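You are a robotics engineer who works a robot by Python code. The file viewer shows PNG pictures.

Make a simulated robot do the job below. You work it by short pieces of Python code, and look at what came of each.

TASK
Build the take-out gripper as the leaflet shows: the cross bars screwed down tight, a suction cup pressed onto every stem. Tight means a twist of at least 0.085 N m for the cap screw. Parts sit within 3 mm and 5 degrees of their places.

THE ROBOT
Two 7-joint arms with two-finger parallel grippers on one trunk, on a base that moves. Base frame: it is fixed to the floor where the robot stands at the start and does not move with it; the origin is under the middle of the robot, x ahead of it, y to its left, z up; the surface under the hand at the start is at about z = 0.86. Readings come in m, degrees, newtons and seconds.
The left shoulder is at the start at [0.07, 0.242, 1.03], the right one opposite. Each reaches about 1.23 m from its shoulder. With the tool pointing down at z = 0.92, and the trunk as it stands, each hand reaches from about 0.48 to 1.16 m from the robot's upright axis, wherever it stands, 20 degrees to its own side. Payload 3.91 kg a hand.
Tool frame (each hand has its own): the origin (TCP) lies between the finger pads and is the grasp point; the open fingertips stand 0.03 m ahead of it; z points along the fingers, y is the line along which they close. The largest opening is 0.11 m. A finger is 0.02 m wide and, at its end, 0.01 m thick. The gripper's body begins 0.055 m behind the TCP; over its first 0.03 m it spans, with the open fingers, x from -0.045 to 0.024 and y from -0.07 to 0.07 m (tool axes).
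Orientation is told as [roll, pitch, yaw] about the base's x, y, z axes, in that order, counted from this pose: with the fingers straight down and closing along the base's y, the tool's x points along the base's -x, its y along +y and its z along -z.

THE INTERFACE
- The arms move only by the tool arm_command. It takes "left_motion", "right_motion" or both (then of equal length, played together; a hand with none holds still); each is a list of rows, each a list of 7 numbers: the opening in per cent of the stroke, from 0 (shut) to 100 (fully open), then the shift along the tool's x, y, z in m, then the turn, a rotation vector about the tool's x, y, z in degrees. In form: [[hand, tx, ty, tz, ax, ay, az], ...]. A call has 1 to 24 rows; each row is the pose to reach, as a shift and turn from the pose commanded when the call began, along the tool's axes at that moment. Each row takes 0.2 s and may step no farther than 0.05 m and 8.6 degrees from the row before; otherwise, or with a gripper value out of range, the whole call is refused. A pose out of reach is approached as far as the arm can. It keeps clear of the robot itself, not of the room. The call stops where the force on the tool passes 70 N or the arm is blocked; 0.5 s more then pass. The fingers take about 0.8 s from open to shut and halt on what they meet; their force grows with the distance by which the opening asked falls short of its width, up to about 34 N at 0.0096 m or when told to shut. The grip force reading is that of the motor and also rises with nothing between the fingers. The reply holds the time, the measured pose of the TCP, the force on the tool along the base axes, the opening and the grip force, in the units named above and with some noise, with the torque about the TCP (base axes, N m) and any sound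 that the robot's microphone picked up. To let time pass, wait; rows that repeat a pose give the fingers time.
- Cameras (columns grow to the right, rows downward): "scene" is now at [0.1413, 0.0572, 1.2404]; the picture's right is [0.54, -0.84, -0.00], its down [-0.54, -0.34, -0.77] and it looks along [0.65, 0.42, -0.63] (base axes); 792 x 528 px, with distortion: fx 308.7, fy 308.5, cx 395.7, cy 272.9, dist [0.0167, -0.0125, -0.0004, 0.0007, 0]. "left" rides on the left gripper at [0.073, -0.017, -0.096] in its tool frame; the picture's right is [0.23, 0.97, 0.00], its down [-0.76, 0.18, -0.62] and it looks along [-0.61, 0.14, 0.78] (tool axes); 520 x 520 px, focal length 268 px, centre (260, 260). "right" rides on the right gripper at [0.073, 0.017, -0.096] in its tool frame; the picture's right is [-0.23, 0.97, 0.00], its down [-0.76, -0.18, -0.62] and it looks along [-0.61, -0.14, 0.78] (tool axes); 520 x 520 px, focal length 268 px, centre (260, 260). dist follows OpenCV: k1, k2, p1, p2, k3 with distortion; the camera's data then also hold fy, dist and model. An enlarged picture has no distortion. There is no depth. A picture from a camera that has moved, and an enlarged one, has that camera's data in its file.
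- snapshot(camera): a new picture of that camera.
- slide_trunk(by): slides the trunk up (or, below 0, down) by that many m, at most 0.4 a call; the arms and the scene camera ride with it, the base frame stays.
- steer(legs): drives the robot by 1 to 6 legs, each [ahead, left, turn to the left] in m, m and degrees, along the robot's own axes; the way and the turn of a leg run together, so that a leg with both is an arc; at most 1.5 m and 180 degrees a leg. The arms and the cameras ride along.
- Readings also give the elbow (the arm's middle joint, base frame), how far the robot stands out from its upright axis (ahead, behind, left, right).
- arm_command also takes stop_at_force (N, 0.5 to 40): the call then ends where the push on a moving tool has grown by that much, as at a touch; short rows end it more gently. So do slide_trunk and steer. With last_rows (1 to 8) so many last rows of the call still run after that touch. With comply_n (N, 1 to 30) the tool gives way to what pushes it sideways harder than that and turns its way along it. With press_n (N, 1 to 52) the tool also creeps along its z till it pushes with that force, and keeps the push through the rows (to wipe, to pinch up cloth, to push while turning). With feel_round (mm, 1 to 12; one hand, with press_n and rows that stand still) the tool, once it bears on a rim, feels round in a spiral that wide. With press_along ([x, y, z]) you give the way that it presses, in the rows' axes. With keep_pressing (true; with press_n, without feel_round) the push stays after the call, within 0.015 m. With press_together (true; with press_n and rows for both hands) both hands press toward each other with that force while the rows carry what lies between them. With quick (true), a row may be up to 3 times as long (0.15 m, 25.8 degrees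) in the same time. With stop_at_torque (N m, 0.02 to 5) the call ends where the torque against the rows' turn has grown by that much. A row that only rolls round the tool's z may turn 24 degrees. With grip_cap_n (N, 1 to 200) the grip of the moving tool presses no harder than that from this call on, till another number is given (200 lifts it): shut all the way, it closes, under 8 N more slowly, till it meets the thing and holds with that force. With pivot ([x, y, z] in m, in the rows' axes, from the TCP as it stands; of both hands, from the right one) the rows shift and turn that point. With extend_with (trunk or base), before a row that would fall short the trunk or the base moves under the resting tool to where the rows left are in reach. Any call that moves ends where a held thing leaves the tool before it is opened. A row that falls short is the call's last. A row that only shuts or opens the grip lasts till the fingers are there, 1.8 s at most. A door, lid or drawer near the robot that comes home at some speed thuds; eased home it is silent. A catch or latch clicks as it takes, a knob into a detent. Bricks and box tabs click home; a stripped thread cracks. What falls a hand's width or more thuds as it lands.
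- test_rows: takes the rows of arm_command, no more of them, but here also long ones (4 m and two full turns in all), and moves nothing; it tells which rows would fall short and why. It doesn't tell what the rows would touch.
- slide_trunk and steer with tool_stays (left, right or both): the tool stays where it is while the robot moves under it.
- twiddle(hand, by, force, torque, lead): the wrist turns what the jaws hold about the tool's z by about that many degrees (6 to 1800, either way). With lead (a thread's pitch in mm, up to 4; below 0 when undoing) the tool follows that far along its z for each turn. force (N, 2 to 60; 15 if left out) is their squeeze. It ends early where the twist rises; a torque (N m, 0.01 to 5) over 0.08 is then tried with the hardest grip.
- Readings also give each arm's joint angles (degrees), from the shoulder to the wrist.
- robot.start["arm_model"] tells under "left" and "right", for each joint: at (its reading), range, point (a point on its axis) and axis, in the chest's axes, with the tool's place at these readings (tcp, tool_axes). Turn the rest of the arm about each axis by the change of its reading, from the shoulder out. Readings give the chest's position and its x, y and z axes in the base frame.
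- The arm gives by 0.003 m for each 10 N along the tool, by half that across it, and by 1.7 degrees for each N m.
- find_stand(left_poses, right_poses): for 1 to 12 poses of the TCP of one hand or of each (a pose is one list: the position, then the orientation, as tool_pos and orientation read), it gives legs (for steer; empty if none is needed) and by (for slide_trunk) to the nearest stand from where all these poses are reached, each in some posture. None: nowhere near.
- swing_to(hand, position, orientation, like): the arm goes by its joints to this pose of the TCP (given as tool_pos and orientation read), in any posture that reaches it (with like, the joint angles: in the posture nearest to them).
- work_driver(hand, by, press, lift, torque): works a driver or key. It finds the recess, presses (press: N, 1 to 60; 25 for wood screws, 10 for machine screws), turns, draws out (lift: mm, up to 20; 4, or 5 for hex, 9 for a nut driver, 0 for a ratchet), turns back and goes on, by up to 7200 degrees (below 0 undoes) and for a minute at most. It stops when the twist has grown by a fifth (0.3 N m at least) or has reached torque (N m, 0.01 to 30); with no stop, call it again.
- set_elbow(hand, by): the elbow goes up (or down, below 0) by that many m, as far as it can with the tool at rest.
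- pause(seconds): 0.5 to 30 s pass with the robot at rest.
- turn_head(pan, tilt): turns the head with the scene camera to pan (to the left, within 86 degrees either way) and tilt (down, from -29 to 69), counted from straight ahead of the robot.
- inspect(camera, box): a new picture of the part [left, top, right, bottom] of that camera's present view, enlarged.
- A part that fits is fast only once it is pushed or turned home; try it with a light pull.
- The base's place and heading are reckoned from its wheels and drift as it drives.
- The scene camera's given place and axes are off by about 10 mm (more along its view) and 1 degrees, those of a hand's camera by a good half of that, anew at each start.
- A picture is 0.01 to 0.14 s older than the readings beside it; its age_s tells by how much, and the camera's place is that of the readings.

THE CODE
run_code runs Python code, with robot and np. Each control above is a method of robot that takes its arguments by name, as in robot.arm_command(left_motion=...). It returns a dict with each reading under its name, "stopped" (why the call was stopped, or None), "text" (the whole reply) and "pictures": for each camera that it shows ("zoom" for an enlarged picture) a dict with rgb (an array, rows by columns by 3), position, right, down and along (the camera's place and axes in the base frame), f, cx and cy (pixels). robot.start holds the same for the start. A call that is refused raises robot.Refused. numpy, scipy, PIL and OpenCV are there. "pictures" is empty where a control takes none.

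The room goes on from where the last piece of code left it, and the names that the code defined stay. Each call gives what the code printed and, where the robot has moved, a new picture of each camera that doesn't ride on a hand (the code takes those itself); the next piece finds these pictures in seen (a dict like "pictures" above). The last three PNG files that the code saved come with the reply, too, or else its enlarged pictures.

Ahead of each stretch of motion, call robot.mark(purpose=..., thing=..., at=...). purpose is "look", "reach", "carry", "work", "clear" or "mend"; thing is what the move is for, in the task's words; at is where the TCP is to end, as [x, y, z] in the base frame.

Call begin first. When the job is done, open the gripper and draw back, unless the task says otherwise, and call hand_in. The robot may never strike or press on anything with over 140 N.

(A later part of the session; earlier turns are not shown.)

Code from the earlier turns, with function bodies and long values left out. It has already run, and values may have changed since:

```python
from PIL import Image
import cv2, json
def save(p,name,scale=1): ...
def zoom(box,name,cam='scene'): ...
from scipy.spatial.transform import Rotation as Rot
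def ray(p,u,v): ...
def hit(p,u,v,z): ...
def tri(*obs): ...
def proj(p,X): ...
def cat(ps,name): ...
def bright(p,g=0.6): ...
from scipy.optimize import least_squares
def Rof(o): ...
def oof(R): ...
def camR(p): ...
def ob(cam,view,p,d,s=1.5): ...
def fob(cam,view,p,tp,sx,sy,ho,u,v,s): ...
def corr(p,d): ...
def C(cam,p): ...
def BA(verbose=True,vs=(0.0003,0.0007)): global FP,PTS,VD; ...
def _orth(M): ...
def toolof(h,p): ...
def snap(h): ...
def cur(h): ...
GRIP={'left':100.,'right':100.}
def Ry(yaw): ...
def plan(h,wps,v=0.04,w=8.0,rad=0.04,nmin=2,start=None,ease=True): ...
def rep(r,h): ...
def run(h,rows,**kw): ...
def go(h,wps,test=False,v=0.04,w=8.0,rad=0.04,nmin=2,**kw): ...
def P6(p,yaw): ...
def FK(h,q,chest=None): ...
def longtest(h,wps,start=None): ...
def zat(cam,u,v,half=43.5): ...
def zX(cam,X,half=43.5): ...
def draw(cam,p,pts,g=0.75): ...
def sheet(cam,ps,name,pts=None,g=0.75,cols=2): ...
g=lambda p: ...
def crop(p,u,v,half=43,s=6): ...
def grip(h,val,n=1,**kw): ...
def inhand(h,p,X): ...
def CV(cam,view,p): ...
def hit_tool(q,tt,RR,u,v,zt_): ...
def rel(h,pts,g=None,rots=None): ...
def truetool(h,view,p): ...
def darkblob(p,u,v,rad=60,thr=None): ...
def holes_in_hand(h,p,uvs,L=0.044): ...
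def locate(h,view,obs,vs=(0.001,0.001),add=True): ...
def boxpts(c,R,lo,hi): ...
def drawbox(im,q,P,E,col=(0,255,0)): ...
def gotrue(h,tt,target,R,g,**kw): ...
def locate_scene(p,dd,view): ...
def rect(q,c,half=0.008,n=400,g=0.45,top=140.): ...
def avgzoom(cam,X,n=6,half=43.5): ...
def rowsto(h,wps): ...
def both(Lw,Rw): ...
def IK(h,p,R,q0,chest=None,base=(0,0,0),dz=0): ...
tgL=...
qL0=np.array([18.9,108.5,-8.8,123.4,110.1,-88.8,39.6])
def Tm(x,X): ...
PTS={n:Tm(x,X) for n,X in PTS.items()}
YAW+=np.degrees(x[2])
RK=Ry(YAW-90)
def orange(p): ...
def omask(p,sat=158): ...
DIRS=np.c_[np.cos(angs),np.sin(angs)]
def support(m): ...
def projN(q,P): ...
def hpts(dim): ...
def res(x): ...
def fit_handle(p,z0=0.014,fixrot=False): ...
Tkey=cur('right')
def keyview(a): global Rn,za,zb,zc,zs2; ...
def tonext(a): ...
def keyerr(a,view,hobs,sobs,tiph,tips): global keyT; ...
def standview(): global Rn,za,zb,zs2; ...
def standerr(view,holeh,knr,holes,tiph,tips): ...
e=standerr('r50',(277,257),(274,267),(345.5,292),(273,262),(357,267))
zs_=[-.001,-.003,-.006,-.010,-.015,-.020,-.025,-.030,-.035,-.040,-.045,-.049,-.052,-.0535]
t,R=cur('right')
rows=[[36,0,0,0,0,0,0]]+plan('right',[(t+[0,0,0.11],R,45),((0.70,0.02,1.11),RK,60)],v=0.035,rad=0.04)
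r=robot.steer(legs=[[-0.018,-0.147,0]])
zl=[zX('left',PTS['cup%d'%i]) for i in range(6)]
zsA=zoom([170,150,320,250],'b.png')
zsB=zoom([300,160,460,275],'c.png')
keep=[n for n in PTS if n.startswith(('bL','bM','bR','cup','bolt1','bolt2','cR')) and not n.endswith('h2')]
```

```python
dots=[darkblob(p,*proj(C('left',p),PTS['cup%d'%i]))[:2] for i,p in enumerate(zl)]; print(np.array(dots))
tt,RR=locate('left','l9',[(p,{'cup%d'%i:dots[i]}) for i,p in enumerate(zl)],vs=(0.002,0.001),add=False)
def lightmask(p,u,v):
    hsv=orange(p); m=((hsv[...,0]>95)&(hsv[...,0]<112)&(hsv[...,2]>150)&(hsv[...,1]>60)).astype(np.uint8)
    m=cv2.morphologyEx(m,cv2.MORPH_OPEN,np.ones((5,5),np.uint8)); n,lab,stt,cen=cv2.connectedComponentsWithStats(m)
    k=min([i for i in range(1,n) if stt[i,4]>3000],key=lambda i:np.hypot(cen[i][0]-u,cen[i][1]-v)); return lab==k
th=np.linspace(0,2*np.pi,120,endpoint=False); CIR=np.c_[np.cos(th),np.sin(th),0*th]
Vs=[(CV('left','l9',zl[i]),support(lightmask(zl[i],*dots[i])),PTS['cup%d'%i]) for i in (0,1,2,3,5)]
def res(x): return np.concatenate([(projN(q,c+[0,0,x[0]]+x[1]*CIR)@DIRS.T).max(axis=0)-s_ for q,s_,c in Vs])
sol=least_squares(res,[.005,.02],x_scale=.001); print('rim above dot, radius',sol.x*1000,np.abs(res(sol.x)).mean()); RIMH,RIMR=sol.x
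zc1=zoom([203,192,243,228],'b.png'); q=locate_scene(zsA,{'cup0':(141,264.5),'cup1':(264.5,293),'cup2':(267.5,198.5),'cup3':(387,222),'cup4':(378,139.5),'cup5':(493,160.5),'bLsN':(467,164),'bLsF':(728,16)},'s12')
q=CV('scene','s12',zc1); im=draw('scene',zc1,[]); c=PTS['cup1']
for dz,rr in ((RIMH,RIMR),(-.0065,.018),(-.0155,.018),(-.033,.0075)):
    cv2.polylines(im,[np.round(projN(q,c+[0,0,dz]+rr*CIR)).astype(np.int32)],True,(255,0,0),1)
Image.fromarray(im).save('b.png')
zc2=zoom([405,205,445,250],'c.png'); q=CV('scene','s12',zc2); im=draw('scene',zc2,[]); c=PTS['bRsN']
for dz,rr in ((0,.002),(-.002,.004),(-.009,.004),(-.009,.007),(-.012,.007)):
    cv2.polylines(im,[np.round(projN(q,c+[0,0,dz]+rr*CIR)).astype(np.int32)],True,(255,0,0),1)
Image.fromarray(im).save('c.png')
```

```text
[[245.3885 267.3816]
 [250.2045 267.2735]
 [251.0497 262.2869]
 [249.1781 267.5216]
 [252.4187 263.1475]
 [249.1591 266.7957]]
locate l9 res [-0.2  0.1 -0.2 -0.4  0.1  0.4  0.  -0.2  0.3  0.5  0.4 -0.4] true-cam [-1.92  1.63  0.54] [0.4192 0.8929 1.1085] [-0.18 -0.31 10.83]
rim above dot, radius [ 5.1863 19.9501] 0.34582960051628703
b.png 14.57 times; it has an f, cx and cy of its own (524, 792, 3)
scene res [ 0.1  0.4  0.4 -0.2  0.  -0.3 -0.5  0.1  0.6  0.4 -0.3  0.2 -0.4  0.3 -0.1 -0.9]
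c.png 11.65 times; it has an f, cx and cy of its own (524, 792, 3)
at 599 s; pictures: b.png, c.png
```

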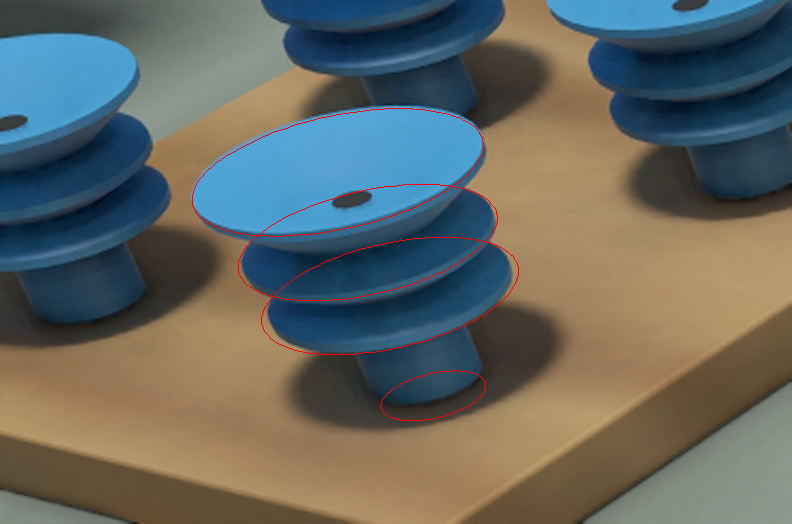

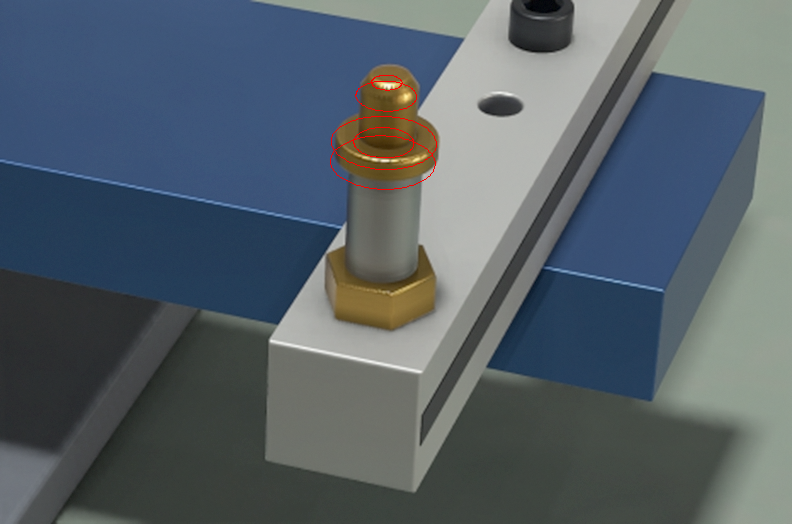

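```python
Rt=Ry(YAW); LEFTCUPS=[0,1,2,3,4,5]; CUPH=0.0355
def cupdots(view,idx,show=None):
    """locate the left hand by the dots of the cups on the tray"""
    P=snap('left'); q=C('left',P); obs=[]
    for i in idx:
        X=PTS['cup%d'%i]; u,v=proj(q,X)
        if not(12<u<508 and 12<v<290): continue
        p=zX('left',X); u,v=proj(C('left',p),X)
        try: b=darkblob(p,u,v,rad=75)
        except Exception: continue
        dist=np.linalg.norm(X-q['position']); ex=np.pi*(0.0025*p['f']/((X-q['position'])@q['along']))**2
        ok=np.hypot(b[0]-u,b[1]-v)<45 and 0.35*ex<b[2]<1.5*ex
        if ok: obs.append((p,{'cup%d'%i:b[:2]}))
        else: print('  cup',i,'not taken',np.round(b),round(ex))
    print('  cups used',[list(o[1])[0] for o in obs])
    return locate('left',view,obs,vs=(0.002,0.001),add=False)
c=PTS['cup1']; ZG=RIMH+0.012
robot.mark(purpose='reach',thing='suction cup',at=[float(c[0]),float(c[1]),float(c[2]+ZG)])
r=go('left',[(c+[0,0.01,.13],Rt,50),(c+[0,0,ZG+.045],Rt,50)],v=0.035,rad=0.05)
tt,RR=cupdots('l10',LEFTCUPS); print('cup in tool',1000*RR.T@(c-tt))
L10=snap('left'); Image.fromarray(cv2.resize(draw('left',L10,[PTS['cup%d'%i] for i in range(6)]),None,fx=1.6,fy=1.6)).save('a.png')
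```

```text
left t 601.7 stop: None | cam-tcp [0.408  0.7284 0.9631] [ 0.14  0.38 10.36] | read [0.4094, 0.7282, 0.9651] [0.1, 0.2, 10.3] F [0.2, -0.6, -0.1] T [-0.03, 0.0, 0.0] w 0.0555 gf 0.0 J [40.9, 116.9, -41.9, 118.1, 108.5, -82.6, 19.2]
    left joints allow a turn about the tool's z of: [190.0, -180.0] / stops so far: 1
  cups used ['cup0', 'cup1', 'cup3']
locate l10 res [-0.   0.4  0.  -0.3  0.1 -0. ] true-cam [0.51 1.9  0.76] [0.4085 0.7303 0.9638] [ 0.15  0.38 10.36]
cup in tool [-0.387  -2.7592 61.6074]
at 602 s; pictures: scene, a.png
```

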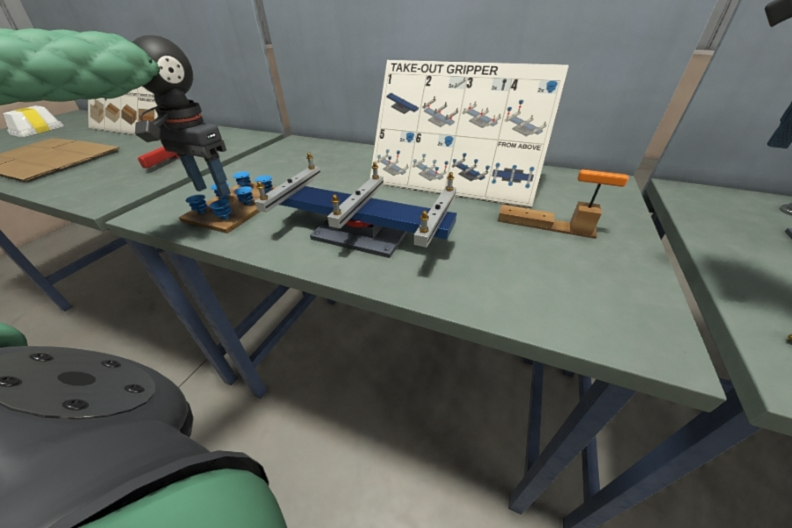

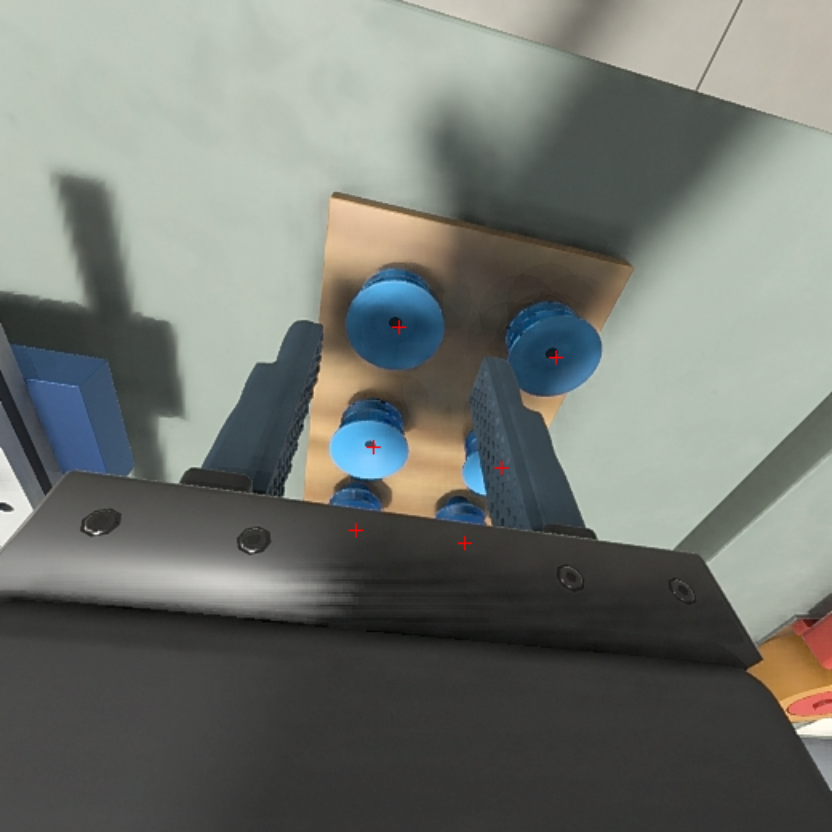

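```python
def down_to_cup(i,view,tt):
    c=PTS['cup%d'%i]; tgt=c+[0,0,ZG]; lat=(tgt-tt)*[1,1,0]
    t0,R0_=cur('left'); Rm=R0_@Rot.from_rotvec(Rot.from_matrix(R0_.T@Rt).as_rotvec()*0.7).as_matrix()
    r=gotrue('left',tt,tgt-0.25*lat,Rm,48,v=0.014)
    tt,RR=cupdots(view,LEFTCUPS); e=RR.T@(c-tt); print('cup in tool',1000*e); return tt,RR,e
tt,RR,e=down_to_cup(1,'l11',tt)
L11=snap('left'); sheet('left',[L11,zX('left',c,70)],'a.png',pts=[PTS['cup%d'%i] for i in range(6)])
zs=zoom([180,170,260,235],'b.png')
```

```text
left t 603.1 stop: None | cam-tcp [0.4084 0.7255 0.9191] [-0.3  -0.18 10.83] | read [0.4067, 0.7278, 0.9201] [-0.3, -0.2, 10.9] F [-0.3, 0.3, 0.2] T [-0.02, 0.0, -0.01] w 0.0538 gf 0.0 J [40.6, 116.5, -46.2, 119.6, 106.2, -77.7, 20.3]
    left joints allow a turn about the tool's z of: [190.0, -180.0] / stops so far: 1
  cups used ['cup0', 'cup1']
locate l11 res [ 0.1  0.5  0.1 -0.5] true-cam [-1.12  2.04  1.28] [0.4073 0.7275 0.9204] [-0.29 -0.18 10.83]
cup in tool [-1.6042 -0.0391 18.2259]
b.png 8.07 times; it has an f, cx and cy of its own (524, 792, 3)
at 603 s; pictures: scene, a.png, b.png
```

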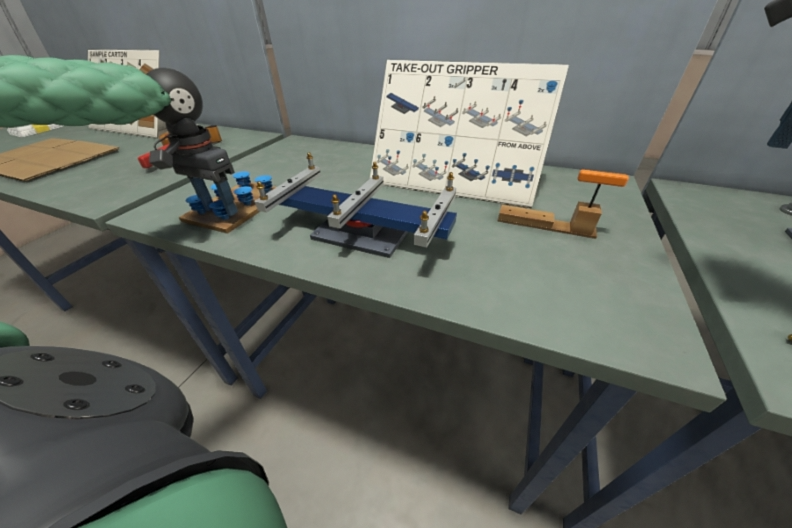

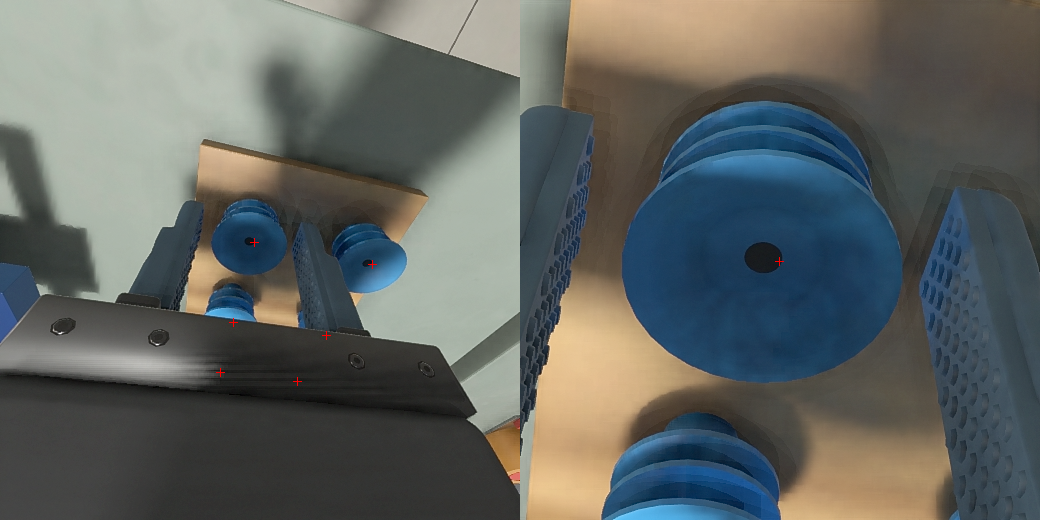

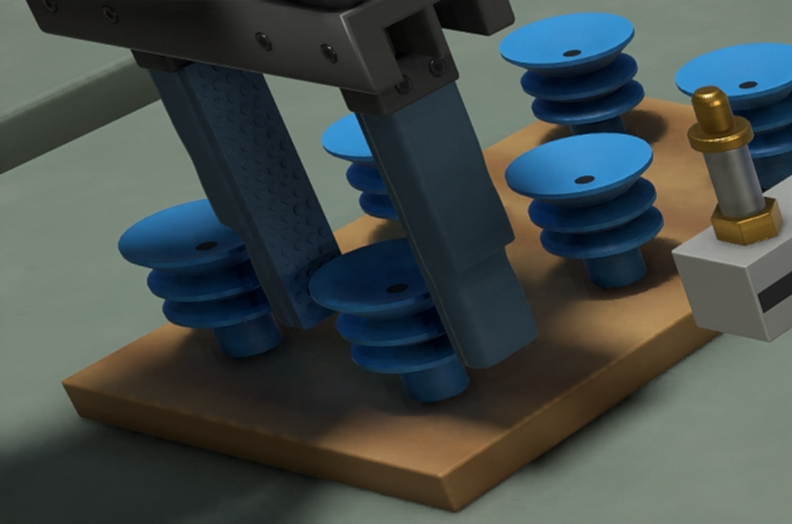

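```python
def cup_in_hand(z0=0.018,name=None):
    P=snap('left'); t,R=toolof('left',P); X=t+R@[0,0,z0]; p=zX('left',X,65); u,v=proj(C('left',p),X); b=darkblob(p,u,v,rad=60)
    return p,hit_tool(C('left',p),t,R,b[0],b[1],z0),b
r=grip('left',0)
zg,dotT,b=cup_in_hand(e[2]); print('dot in tool',dotT*1000,b); zsg=zoom([180,170,260,235],'c.png')
def carry_cup(stem,dotT,zc=1.075):
    t,R=cur('left'); S=PTS[stem]; neck=dotT+[0,0,CUPH-RIMH]; T=S-Rt@neck-BIAS
    robot.mark(purpose='carry',thing='suction cup',at=[float(x) for x in T-[0,0,.009]])
    return go('left',[(t+[0,0,.03],R,0),((t[0],t[1],zc),R,0),((T[0],T[1],zc),Rt,0),(T+[0,0,.011],Rt,0)],v=0.036,rad=[0.005,0.06,0.03])
BIAS=np.array([-0.0005,0.0018,0.0008])
if 0.03<r['left_width']<0.042:
    LEFTCUPS.remove(1)
    r=carry_cup('bLsN',dotT,zc=1.068)
L12=snap('left'); zh,dotT2,b=cup_in_hand(e[2]); print('dot in tool',dotT2*1000,b)
za=zX('left',PTS['bLh1']); zb=zX('left',PTS['bLsN']-[0,0,.03])
sheet('left',[L12,zh,za,zb],'a.png',pts=[PTS[n] for n in PTS if n.startswith(('bL','cup','bolt','cL'))])
zs=zoom([230,150,300,215],'b.png')
```

```text
left t 604.2 stop: None | cam-tcp [0.4081 0.7266 0.9206] [-0.21 -0.42 10.88] | read [0.4068, 0.7277, 0.9202] [-0.2, -0.5, 10.9] F [-0.3, 0.2, -0.7] T [-0.03, 0.0, -0.01] w 0.038 gf 34.0 J [40.6, 116.6, -46.2, 119.7, 106.1, -77.5, 20.4]
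    left joints allow a turn about the tool's z of: [190.0, -180.0] / stops so far: 1
dot in tool [-1.296   0.012  18.2259] (np.float64(258.6963788300836), np.float64(267.0594243268338), np.int32(1077))
c.png 8.07 times; it has an f, cx and cy of its own (524, 792, 3)
left t 606.6 stop: None | cam-tcp [0.4264 0.5836 1.0432] [ 0.17  0.21 10.37] | read [0.4281, 0.5832, 1.0431] [0.1, 0.1, 10.4] F [-0.6, -0.1, 0.1] T [0.02, -0.02, -0.03] w 0.038 gf 33.3 J [31.2, 112.5, -16.8, 126.2, 114.6, -91.2, 37.5]
    left joints allow a turn about the tool's z of: [210.0, -150.0] / stops so far: 1
dot in tool [-1.3204  0.0139 18.2259] (np.float64(258.6745240253853), np.float64(267.20580235720763), np.int32(1103))
b.png 8.08 times; it has an f, cx and cy of its own (524, 792, 3)
at 607 s; pictures: scene, c.png, a.png, b.png
```

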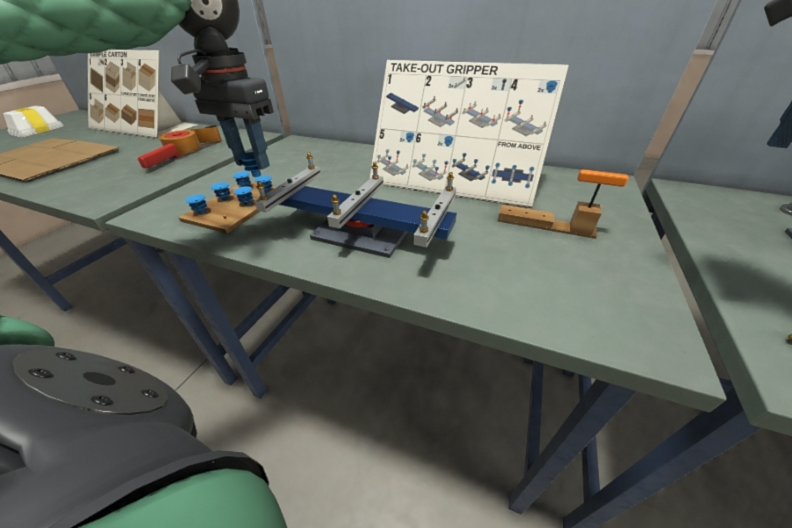

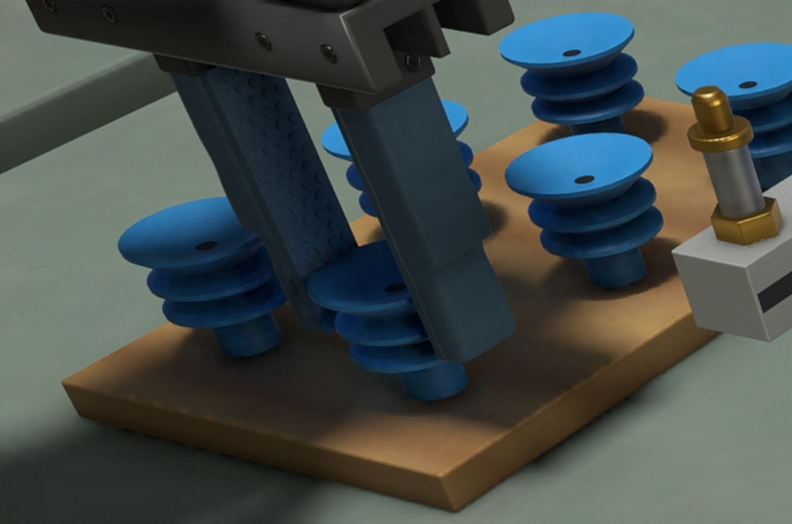

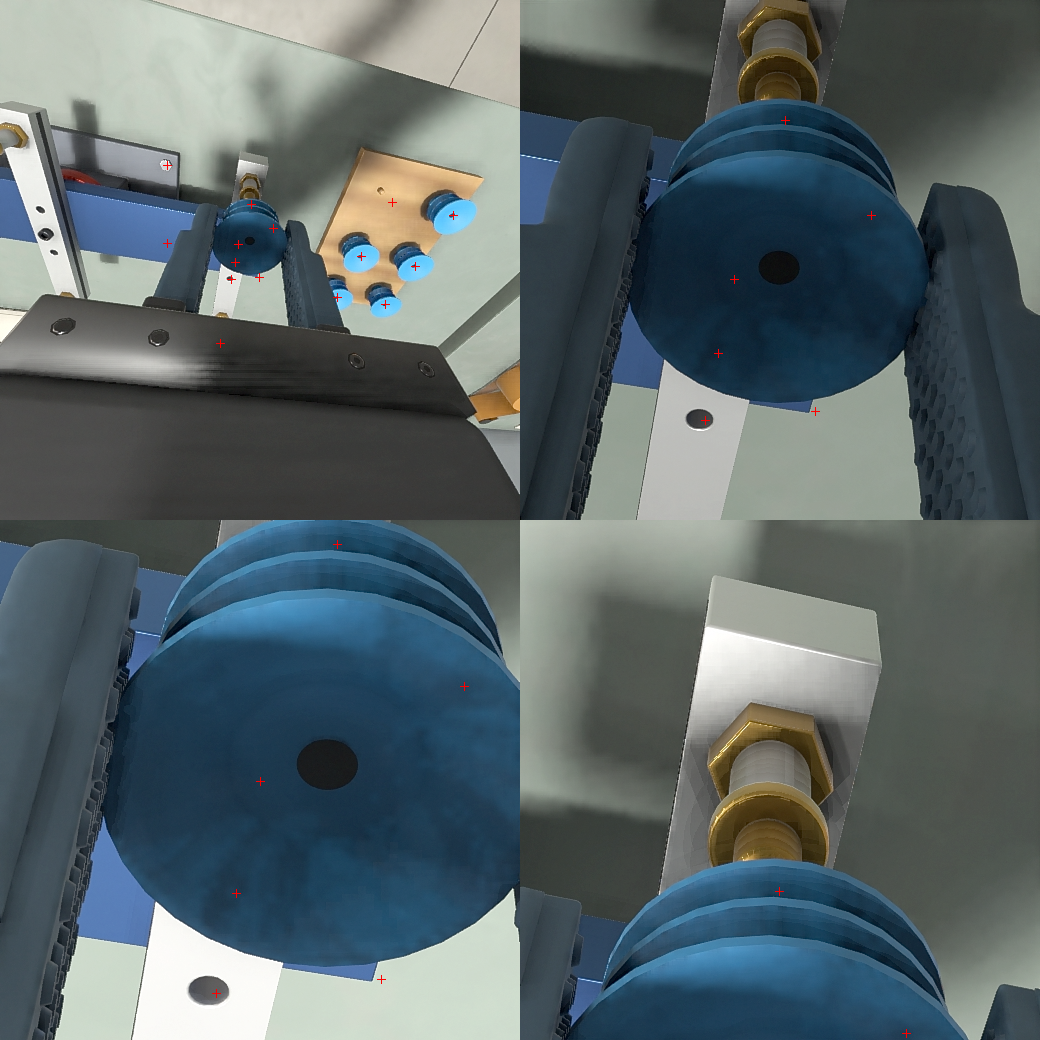

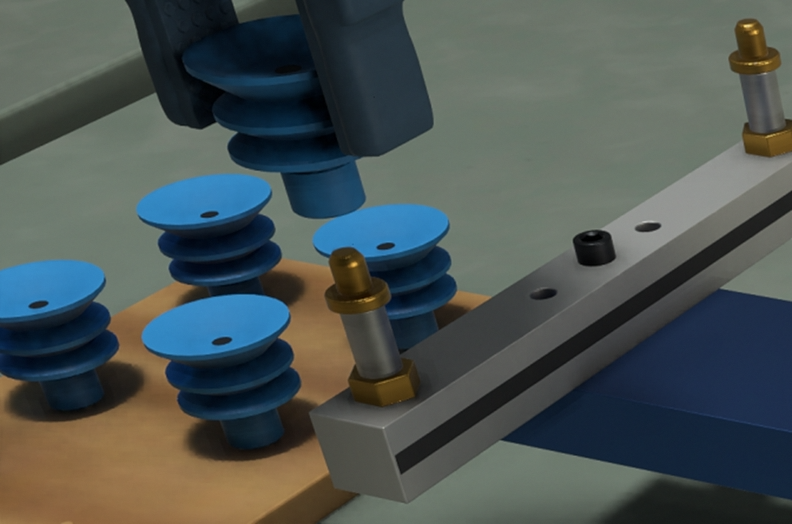

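```python
tt,RR=cupdots('l12',LEFTCUPS)
tt,RR=locate('left','l12b',[(za,dict(bLh3=(208.5,470.5),cLF=(373,461)))]+[(p,{'cup%d'%i:darkblob(p,*proj(C('left',p),PTS['cup%d'%i]))[:2]}) for i in (0,2,3) for p in [zX('left',PTS['cup%d'%i])]],vs=(0.002,0.001),add=False)
q=locate_scene(zs,dict(bLh1=(543,294),bLh3=(648,227),cup3=(222,341),cup2=(38,304),cup4=(209,214.5),cup5=(385,246)),'s13')
col,er=tri((CV('left','l12b',zb),249,321),(q,357.5,291)); print('collar',1000*(col-PTS['bLsN']),er)
neckT=dotT2+[0,0,CUPH-RIMH]; nk=tt+RR@neckT; print('neck pred in scene',proj(q,nk),'dot',proj(q,tt+RR@dotT2),'stem top',proj(q,col+[0,0,.009]),proj(q,PTS['bLsN']))
print('neck - stem top',1000*(nk-col-[0,0,.009]))
```

```text
cups used ['cup0', 'cup2', 'cup3']
locate l12 res [-0.2  0.2  0.3 -0.2  0.1 -0.1] true-cam [-0.72  1.04 -0.21] [0.4256 0.5846 1.043 ] [ 0.17  0.21 10.37]
locate l12b res [-0.2  2.7  0.6 -1.6 -0.3 -0.2  0.1 -0.5 -0.  -0.8] true-cam [-0.57  1.13 -0.02] [0.4258 0.5847 1.0432] [ 0.14  0.22 10.4 ]
scene res [ 0.5 -0.8 -0.2 -0.3 -0.7  0.2  0.2  0.3  0.3  0.  -0.2  0.6]
collar [-0.9196 -0.8707 -9.2009] [0.0007, 0.0007]
neck pred in scene [328.7045 205.9806] dot [287.156   71.8229] stem top [343.306  255.3499] [343.8704 252.2392]
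neck - stem top [ 1.5055  2.0465 10.688 ]
at 607 s; pictures: 1027_zoom.png, 1029_zoom.png, 1031_zoom.png
```

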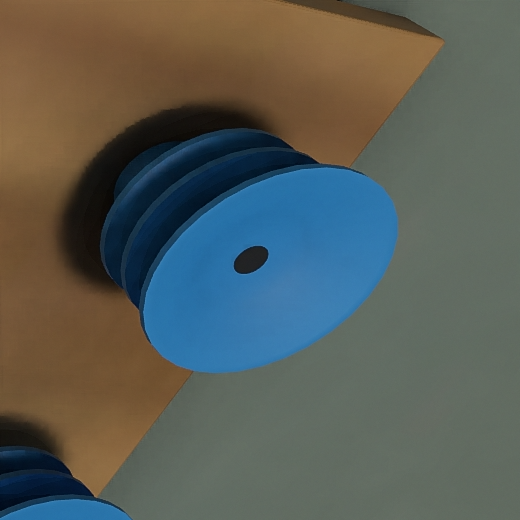

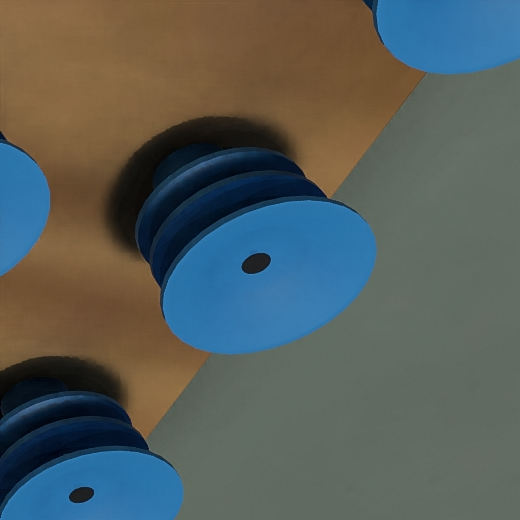

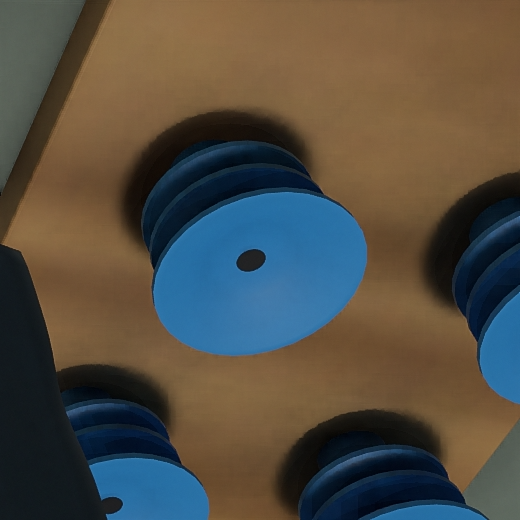

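```python
def stemoverlay(q,S,scale=2,half=130,g=0.7,extra=()):
    u0,v0=np.round(proj(q,S-[0,0,.012])).astype(int)-half; 
    M=np.array([[scale,0,-u0*scale+(scale-1)/2],[0,scale,-v0*scale+(scale-1)/2]],float)
    im=cv2.warpAffine((255*(q['rgb']/255.)**g).astype(np.uint8),M,(2*half*scale,2*half*scale),flags=cv2.INTER_CUBIC)
    for c_,rr in [(S+[0,0,dz],rr) for dz,rr in ((0,.002),(-.009,.007),(-.009,.0038))]+list(extra):
        P=projN(q,c_+rr*CIR); P=np.c_[P,np.ones(len(P))]@M.T
        for p_ in P[::3]: cv2.circle(im,tuple(np.round(p_).astype(int)),1,(255,0,0),-1)
    return im
S=PTS['bLsN']; qh=CV('left','l12b',zb)
Image.fromarray(np.hstack([stemoverlay(qh,S,3,100),stemoverlay(q,S,2,150,extra=[(nk,.0085)])])).save('a.png')
```

```text
at 607 s; pictures: a.png
```

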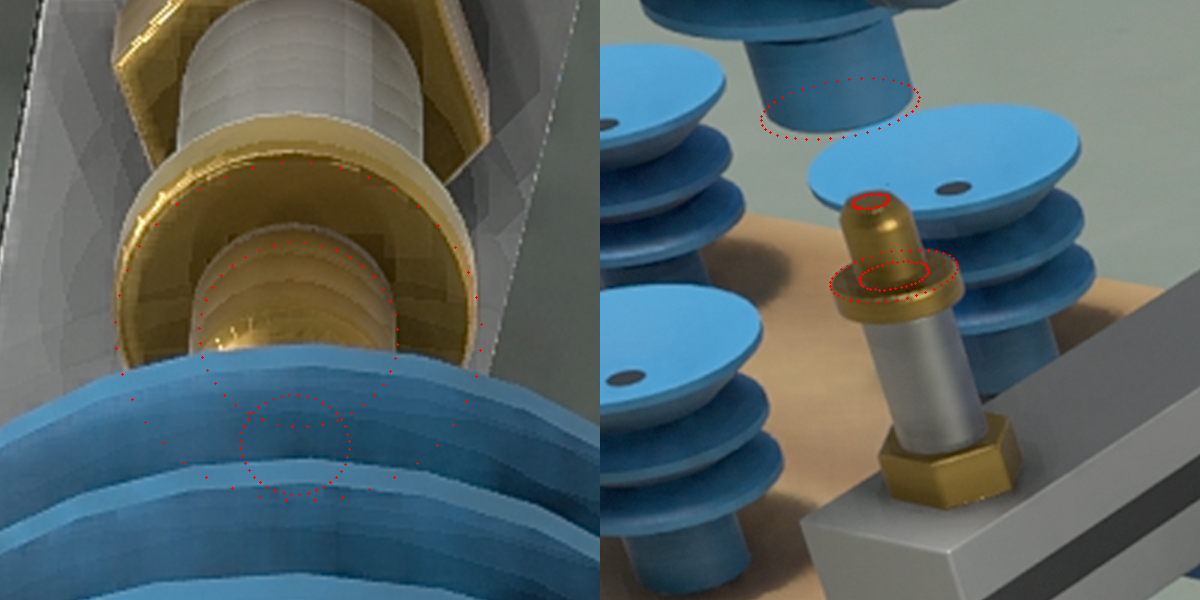

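```python
print(cur('left'))
print(GRIP,BIAS,ZG,RIMH,CUPH,dotT2)
```

```text
(array([0.4264, 0.5836, 1.0432]), array([[-0.9837, -0.1799, -0.0041],
       [-0.1799,  0.9837,  0.0023],
       [ 0.0037,  0.003 , -1.    ]]))
{'left': 0.0, 'right': 60.0} [-0.0005  0.0018  0.0008] 0.01718630461279148 0.005186304612791481 0.0355 [-0.0013  0.      0.0182]
at 607 s; pictures: none, as the robot has not moved
```

```python
z1=zoom([230,150,300,215],'a.png')
P=snap('left'); save(P,'b.png',2)
print(PTS['bLsN'], [k for k in VD.keys()][-5:])
```

```text
a.png 8.08 times; it has an f, cx and cy of its own (524, 792, 3)
[0.4263 0.5839 0.9841] ['l10', 'l11', 'l12', 'l12b', 's13']
at 607 s; pictures: a.png, b.png
```

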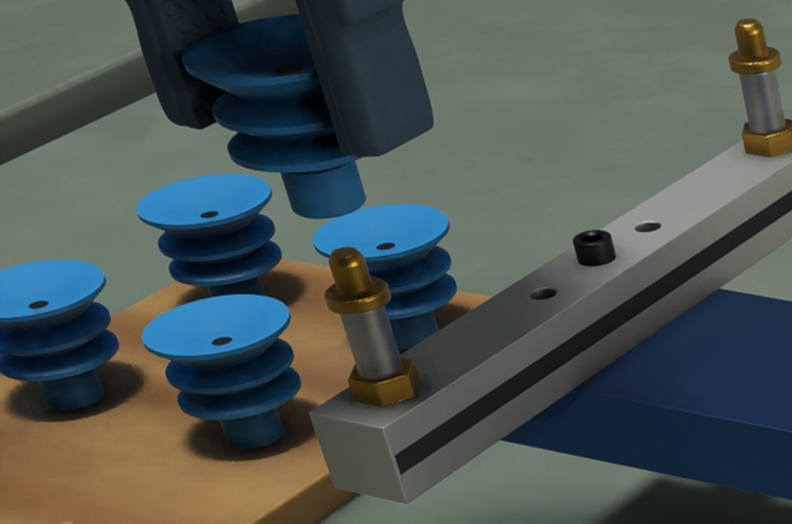

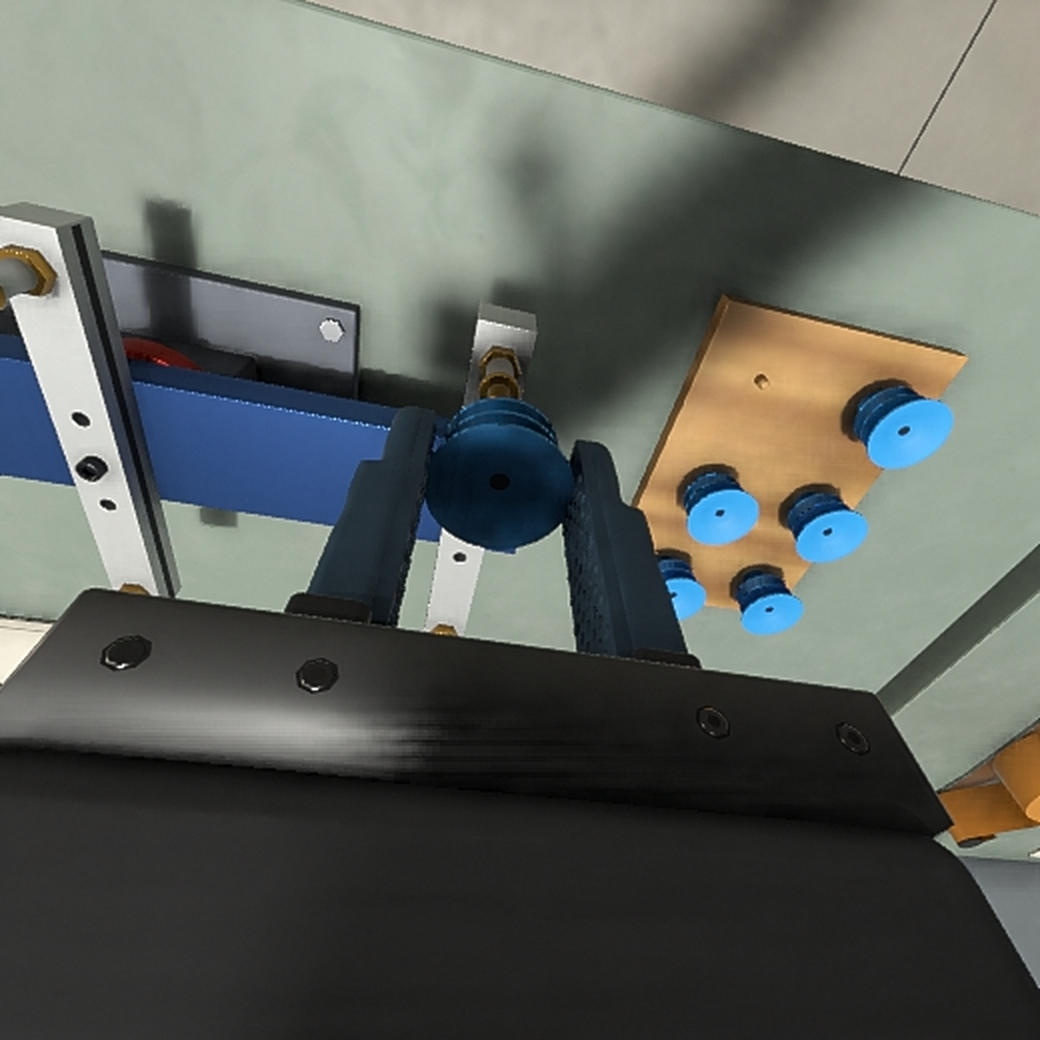

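```python
robot.mark(purpose='carry',thing='suction cup',at=[0.425,0.5835,1.033])
r=run('left',rel('left',[(-.0005,-.0006,-.003),(-.0009,-.0011,-.007),(-.0009,-.0011,-.0095)]),stop_at_force=5)
z1=zoom([235,155,290,205],'a.png')
P=snap('left'); save(P,'b.png',2)
```

```text
left t 607.6 stop: None | cam-tcp [0.4255 0.5815 1.0332] [ 0.24  0.15 10.37] | read [0.426, 0.5811, 1.0333] [0.2, 0.1, 10.4] F [-0.2, -1.5, -0.5] T [-0.02, 0.0, 0.0] w 0.038 gf 33.9 J [31.4, 112.4, -18.0, 127.0, 113.9, -90.3, 37.8]
    left joints allow a turn about the tool's z of: [210.0, -150.0] / stops so far: 1
a.png 10.51 times; it has an f, cx and cy of its own (524, 792, 3)
at 608 s; pictures: scene, a.png, b.png
```

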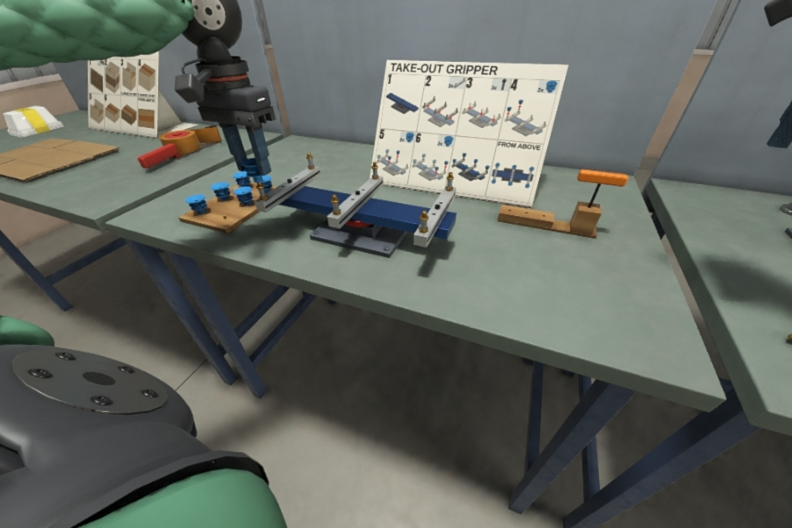

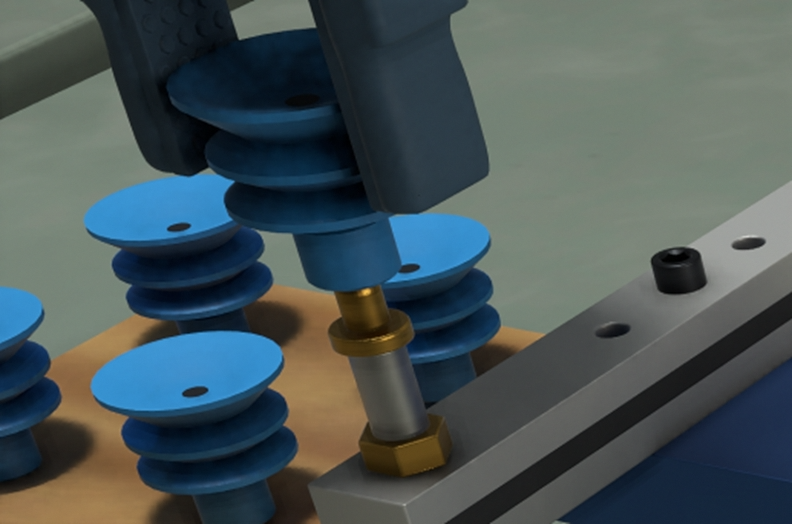

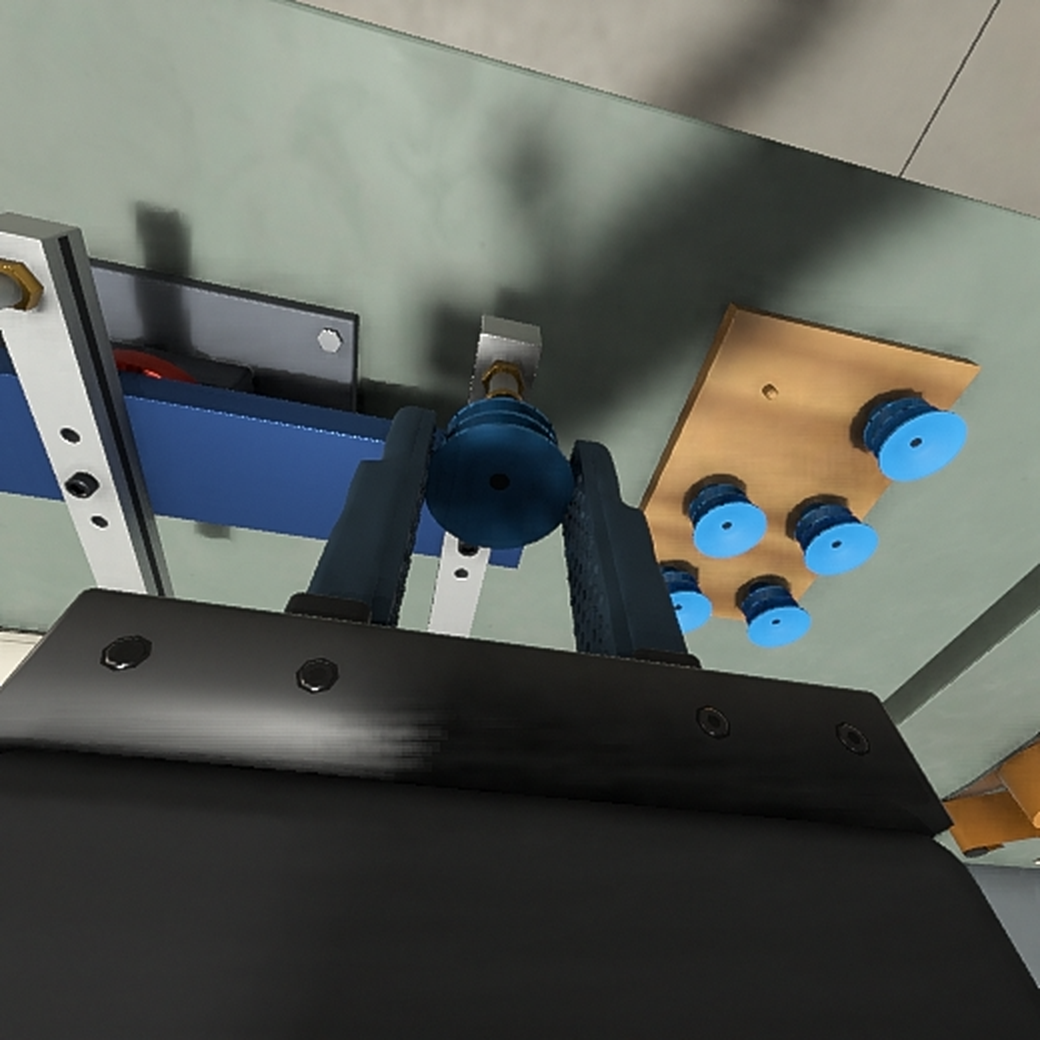

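```python
robot.mark(purpose='work',thing='suction cup',at=[0.425,0.5835,1.023])
r=run('left',rel('left',[(0,0,-.002*k) for k in range(1,9)]),stop_at_force=18)
z1=zoom([235,155,290,205],'a.png')
```

```text
left t 609.9 stop: stopped in row 8 (left hand): the force on the tool changed by as much as was asked; the commanded pose now lies on the row's line, as far along as the tool got | cam-tcp [0.4247 0.5801 1.023 ] [ 0.14  0.21 10.37] | read [0.4252, 0.581, 1.0251] [0.1, 0.1, 10.5] F [-5.4, 3.4, 2.0] T [-0.08, 0.01, 0.02] w 0.038 gf 33.7 J [31.5, 112.3, -19.0, 127.3, 113.3, -89.5, 37.9]
    left joints allow a turn about the tool's z of: [210.0, -150.0] / heard: snap / stops so far: 1 / stopped in row 8 (left hand): the force on the tool changed by as much as was asked; the commanded pose now lies on the row's line, as far along as the tool got
a.png 10.51 times; it has an f, cx and cy of its own (524, 792, 3)
at 610 s; pictures: scene, a.png
```

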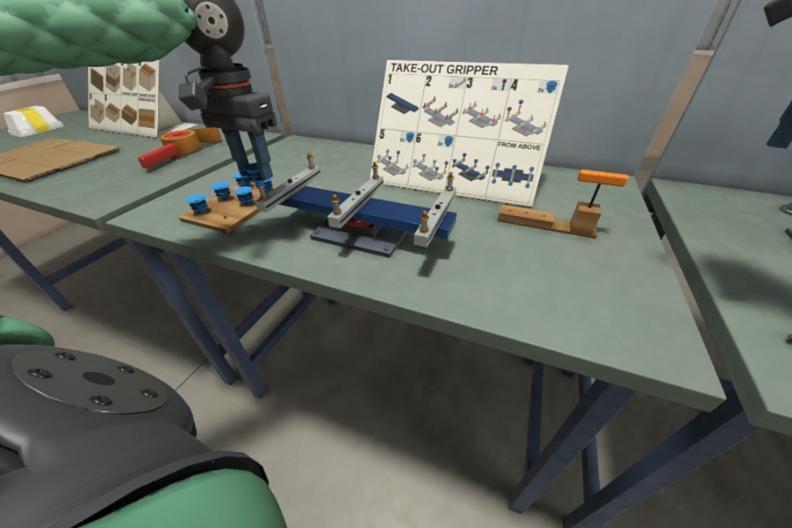

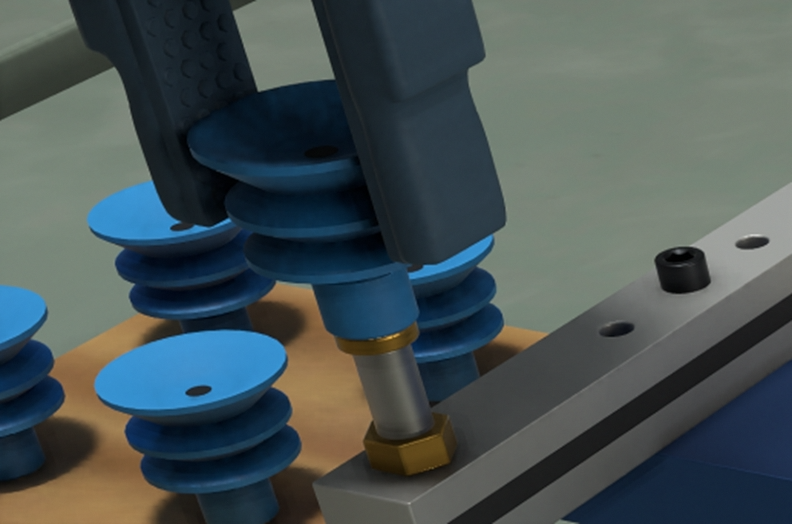

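```python
robot.mark(purpose='work',thing='suction cup',at=[0.425,0.5835,1.026])
r=run('left',rel('left',[(0,0,.001*k) for k in range(1,5)]),stop_at_force=5)
z1=zoom([235,155,290,205],'a.png')
```

```text
left t 610.9 stop: stopped in row 2 (left hand): the force on the tool changed by as much as was asked; the commanded pose now lies on the row's line, as far along as the tool got | cam-tcp [0.4246 0.58   1.023 ] [ 0.15  0.3  10.39] | read [0.4252, 0.5809, 1.0251] [0.1, 0.2, 10.5] F [-6.0, 3.6, 0.3] T [-0.1, 0.0, 0.01] w 0.038 gf 34.1 J [31.5, 112.3, -19.0, 127.3, 113.4, -89.6, 38.0]
    left joints allow a turn about the tool's z of: [210.0, -150.0] / stops so far: 1 / stopped in row 2 (left hand): the force on the tool changed by as much as was asked; the commanded pose now lies on the row's line, as far along as the tool got
a.png 10.51 times; it has an f, cx and cy of its own (524, 792, 3)
at 611 s; pictures: scene, a.png
```

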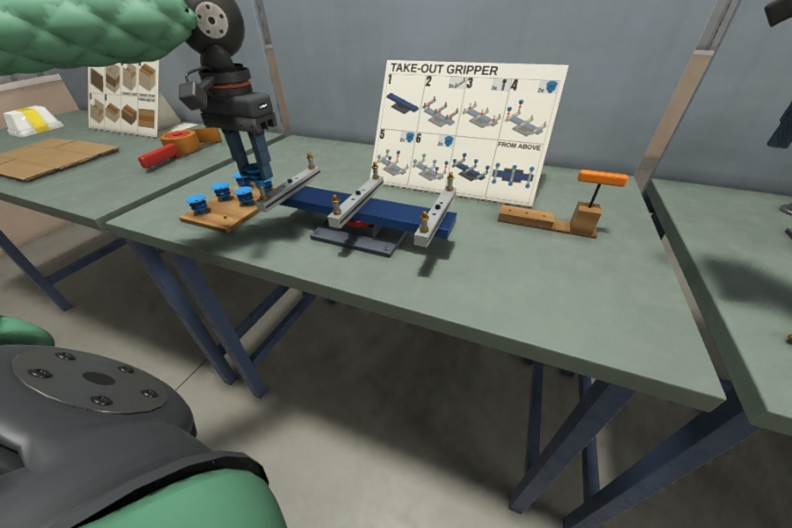

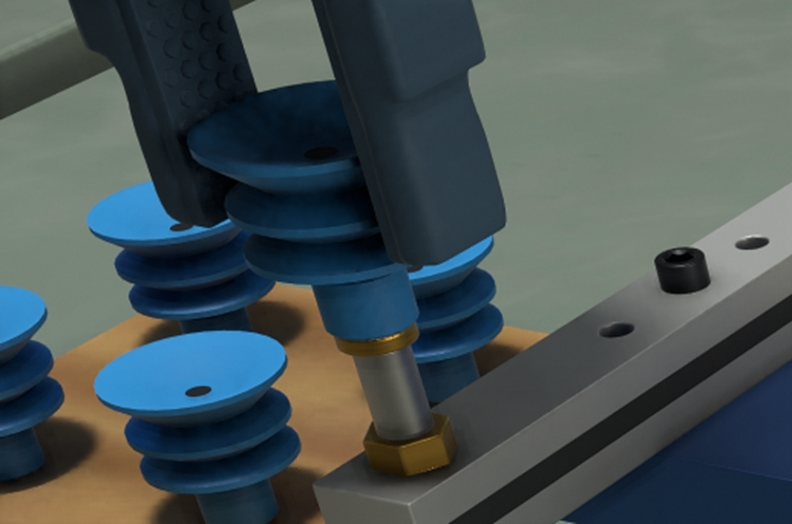

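```python
def to_cup(i,zc=1.068):
    t,R=cur('left'); c=PTS['cup%d'%i]
    robot.mark(purpose='clear',thing='suction cup',at=[float(t[0]),float(t[1]),zc])
    grip('left',50)
    t,R=cur('left')
    robot.mark(purpose='reach',thing='suction cup',at=[float(x) for x in c+[0,0,ZG]])
    cc=c-BIAS
    return go('left',[((t[0],t[1],zc+.012),R,50),((cc[0],cc[1],zc),Rt,50),(cc+[0,0,ZG+.045],Rt,50)],v=0.04,rad=[0.018,0.07])
r=to_cup(5)
tt,RR=cupdots('l20',LEFTCUPS)
print(RR.T@(PTS['cup5']-tt)*1000)
sheet('left',[snap('left')],'b.png',cols=1)
z1=zoom([170,150,320,250],'a.png')
```

```text
left t 612.6 stop: None | cam-tcp [0.4256 0.582  1.0226] [-0.21  0.31 10.45] | read [0.4248, 0.5812, 1.0248] [-0.2, 0.2, 10.5] F [0.1, 0.3, -0.8] T [-0.01, -0.02, -0.04] w 0.055 gf 0.0 J [32.0, 112.4, -19.6, 127.4, 113.6, -89.2, 37.7]
    left joints allow a turn about the tool's z of: [210.0, -150.0] / stops so far: 1
left t 615.3 stop: None | cam-tcp [0.5488 0.7498 0.9657] [ 0.31 -0.08 10.49] | read [0.5492, 0.7516, 0.9657] [0.3, -0.2, 10.5] F [0.1, 0.3, -0.9] T [0.0, 0.0, 0.0] w 0.055 gf 0.1 J [12.1, 103.8, -9.3, 103.0, 103.3, -89.5, 20.8]
    left joints allow a turn about the tool's z of: [190.0, -180.0] / stops so far: 1
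  cups used ['cup2', 'cup3', 'cup4', 'cup5']
locate l20 res [ 0.4  0.3  0.  -0.1 -0.6  0.7  0.2 -0.9] true-cam [-1.5   1.55  0.45] [0.5473 0.7514 0.9661] [ 0.32 -0.07 10.47]
[ 0.6744  1.9602 63.8445]
a.png 5.24 times; it has an f, cx and cy of its own (524, 792, 3)
at 615 s; pictures: scene, b.png, a.png
```

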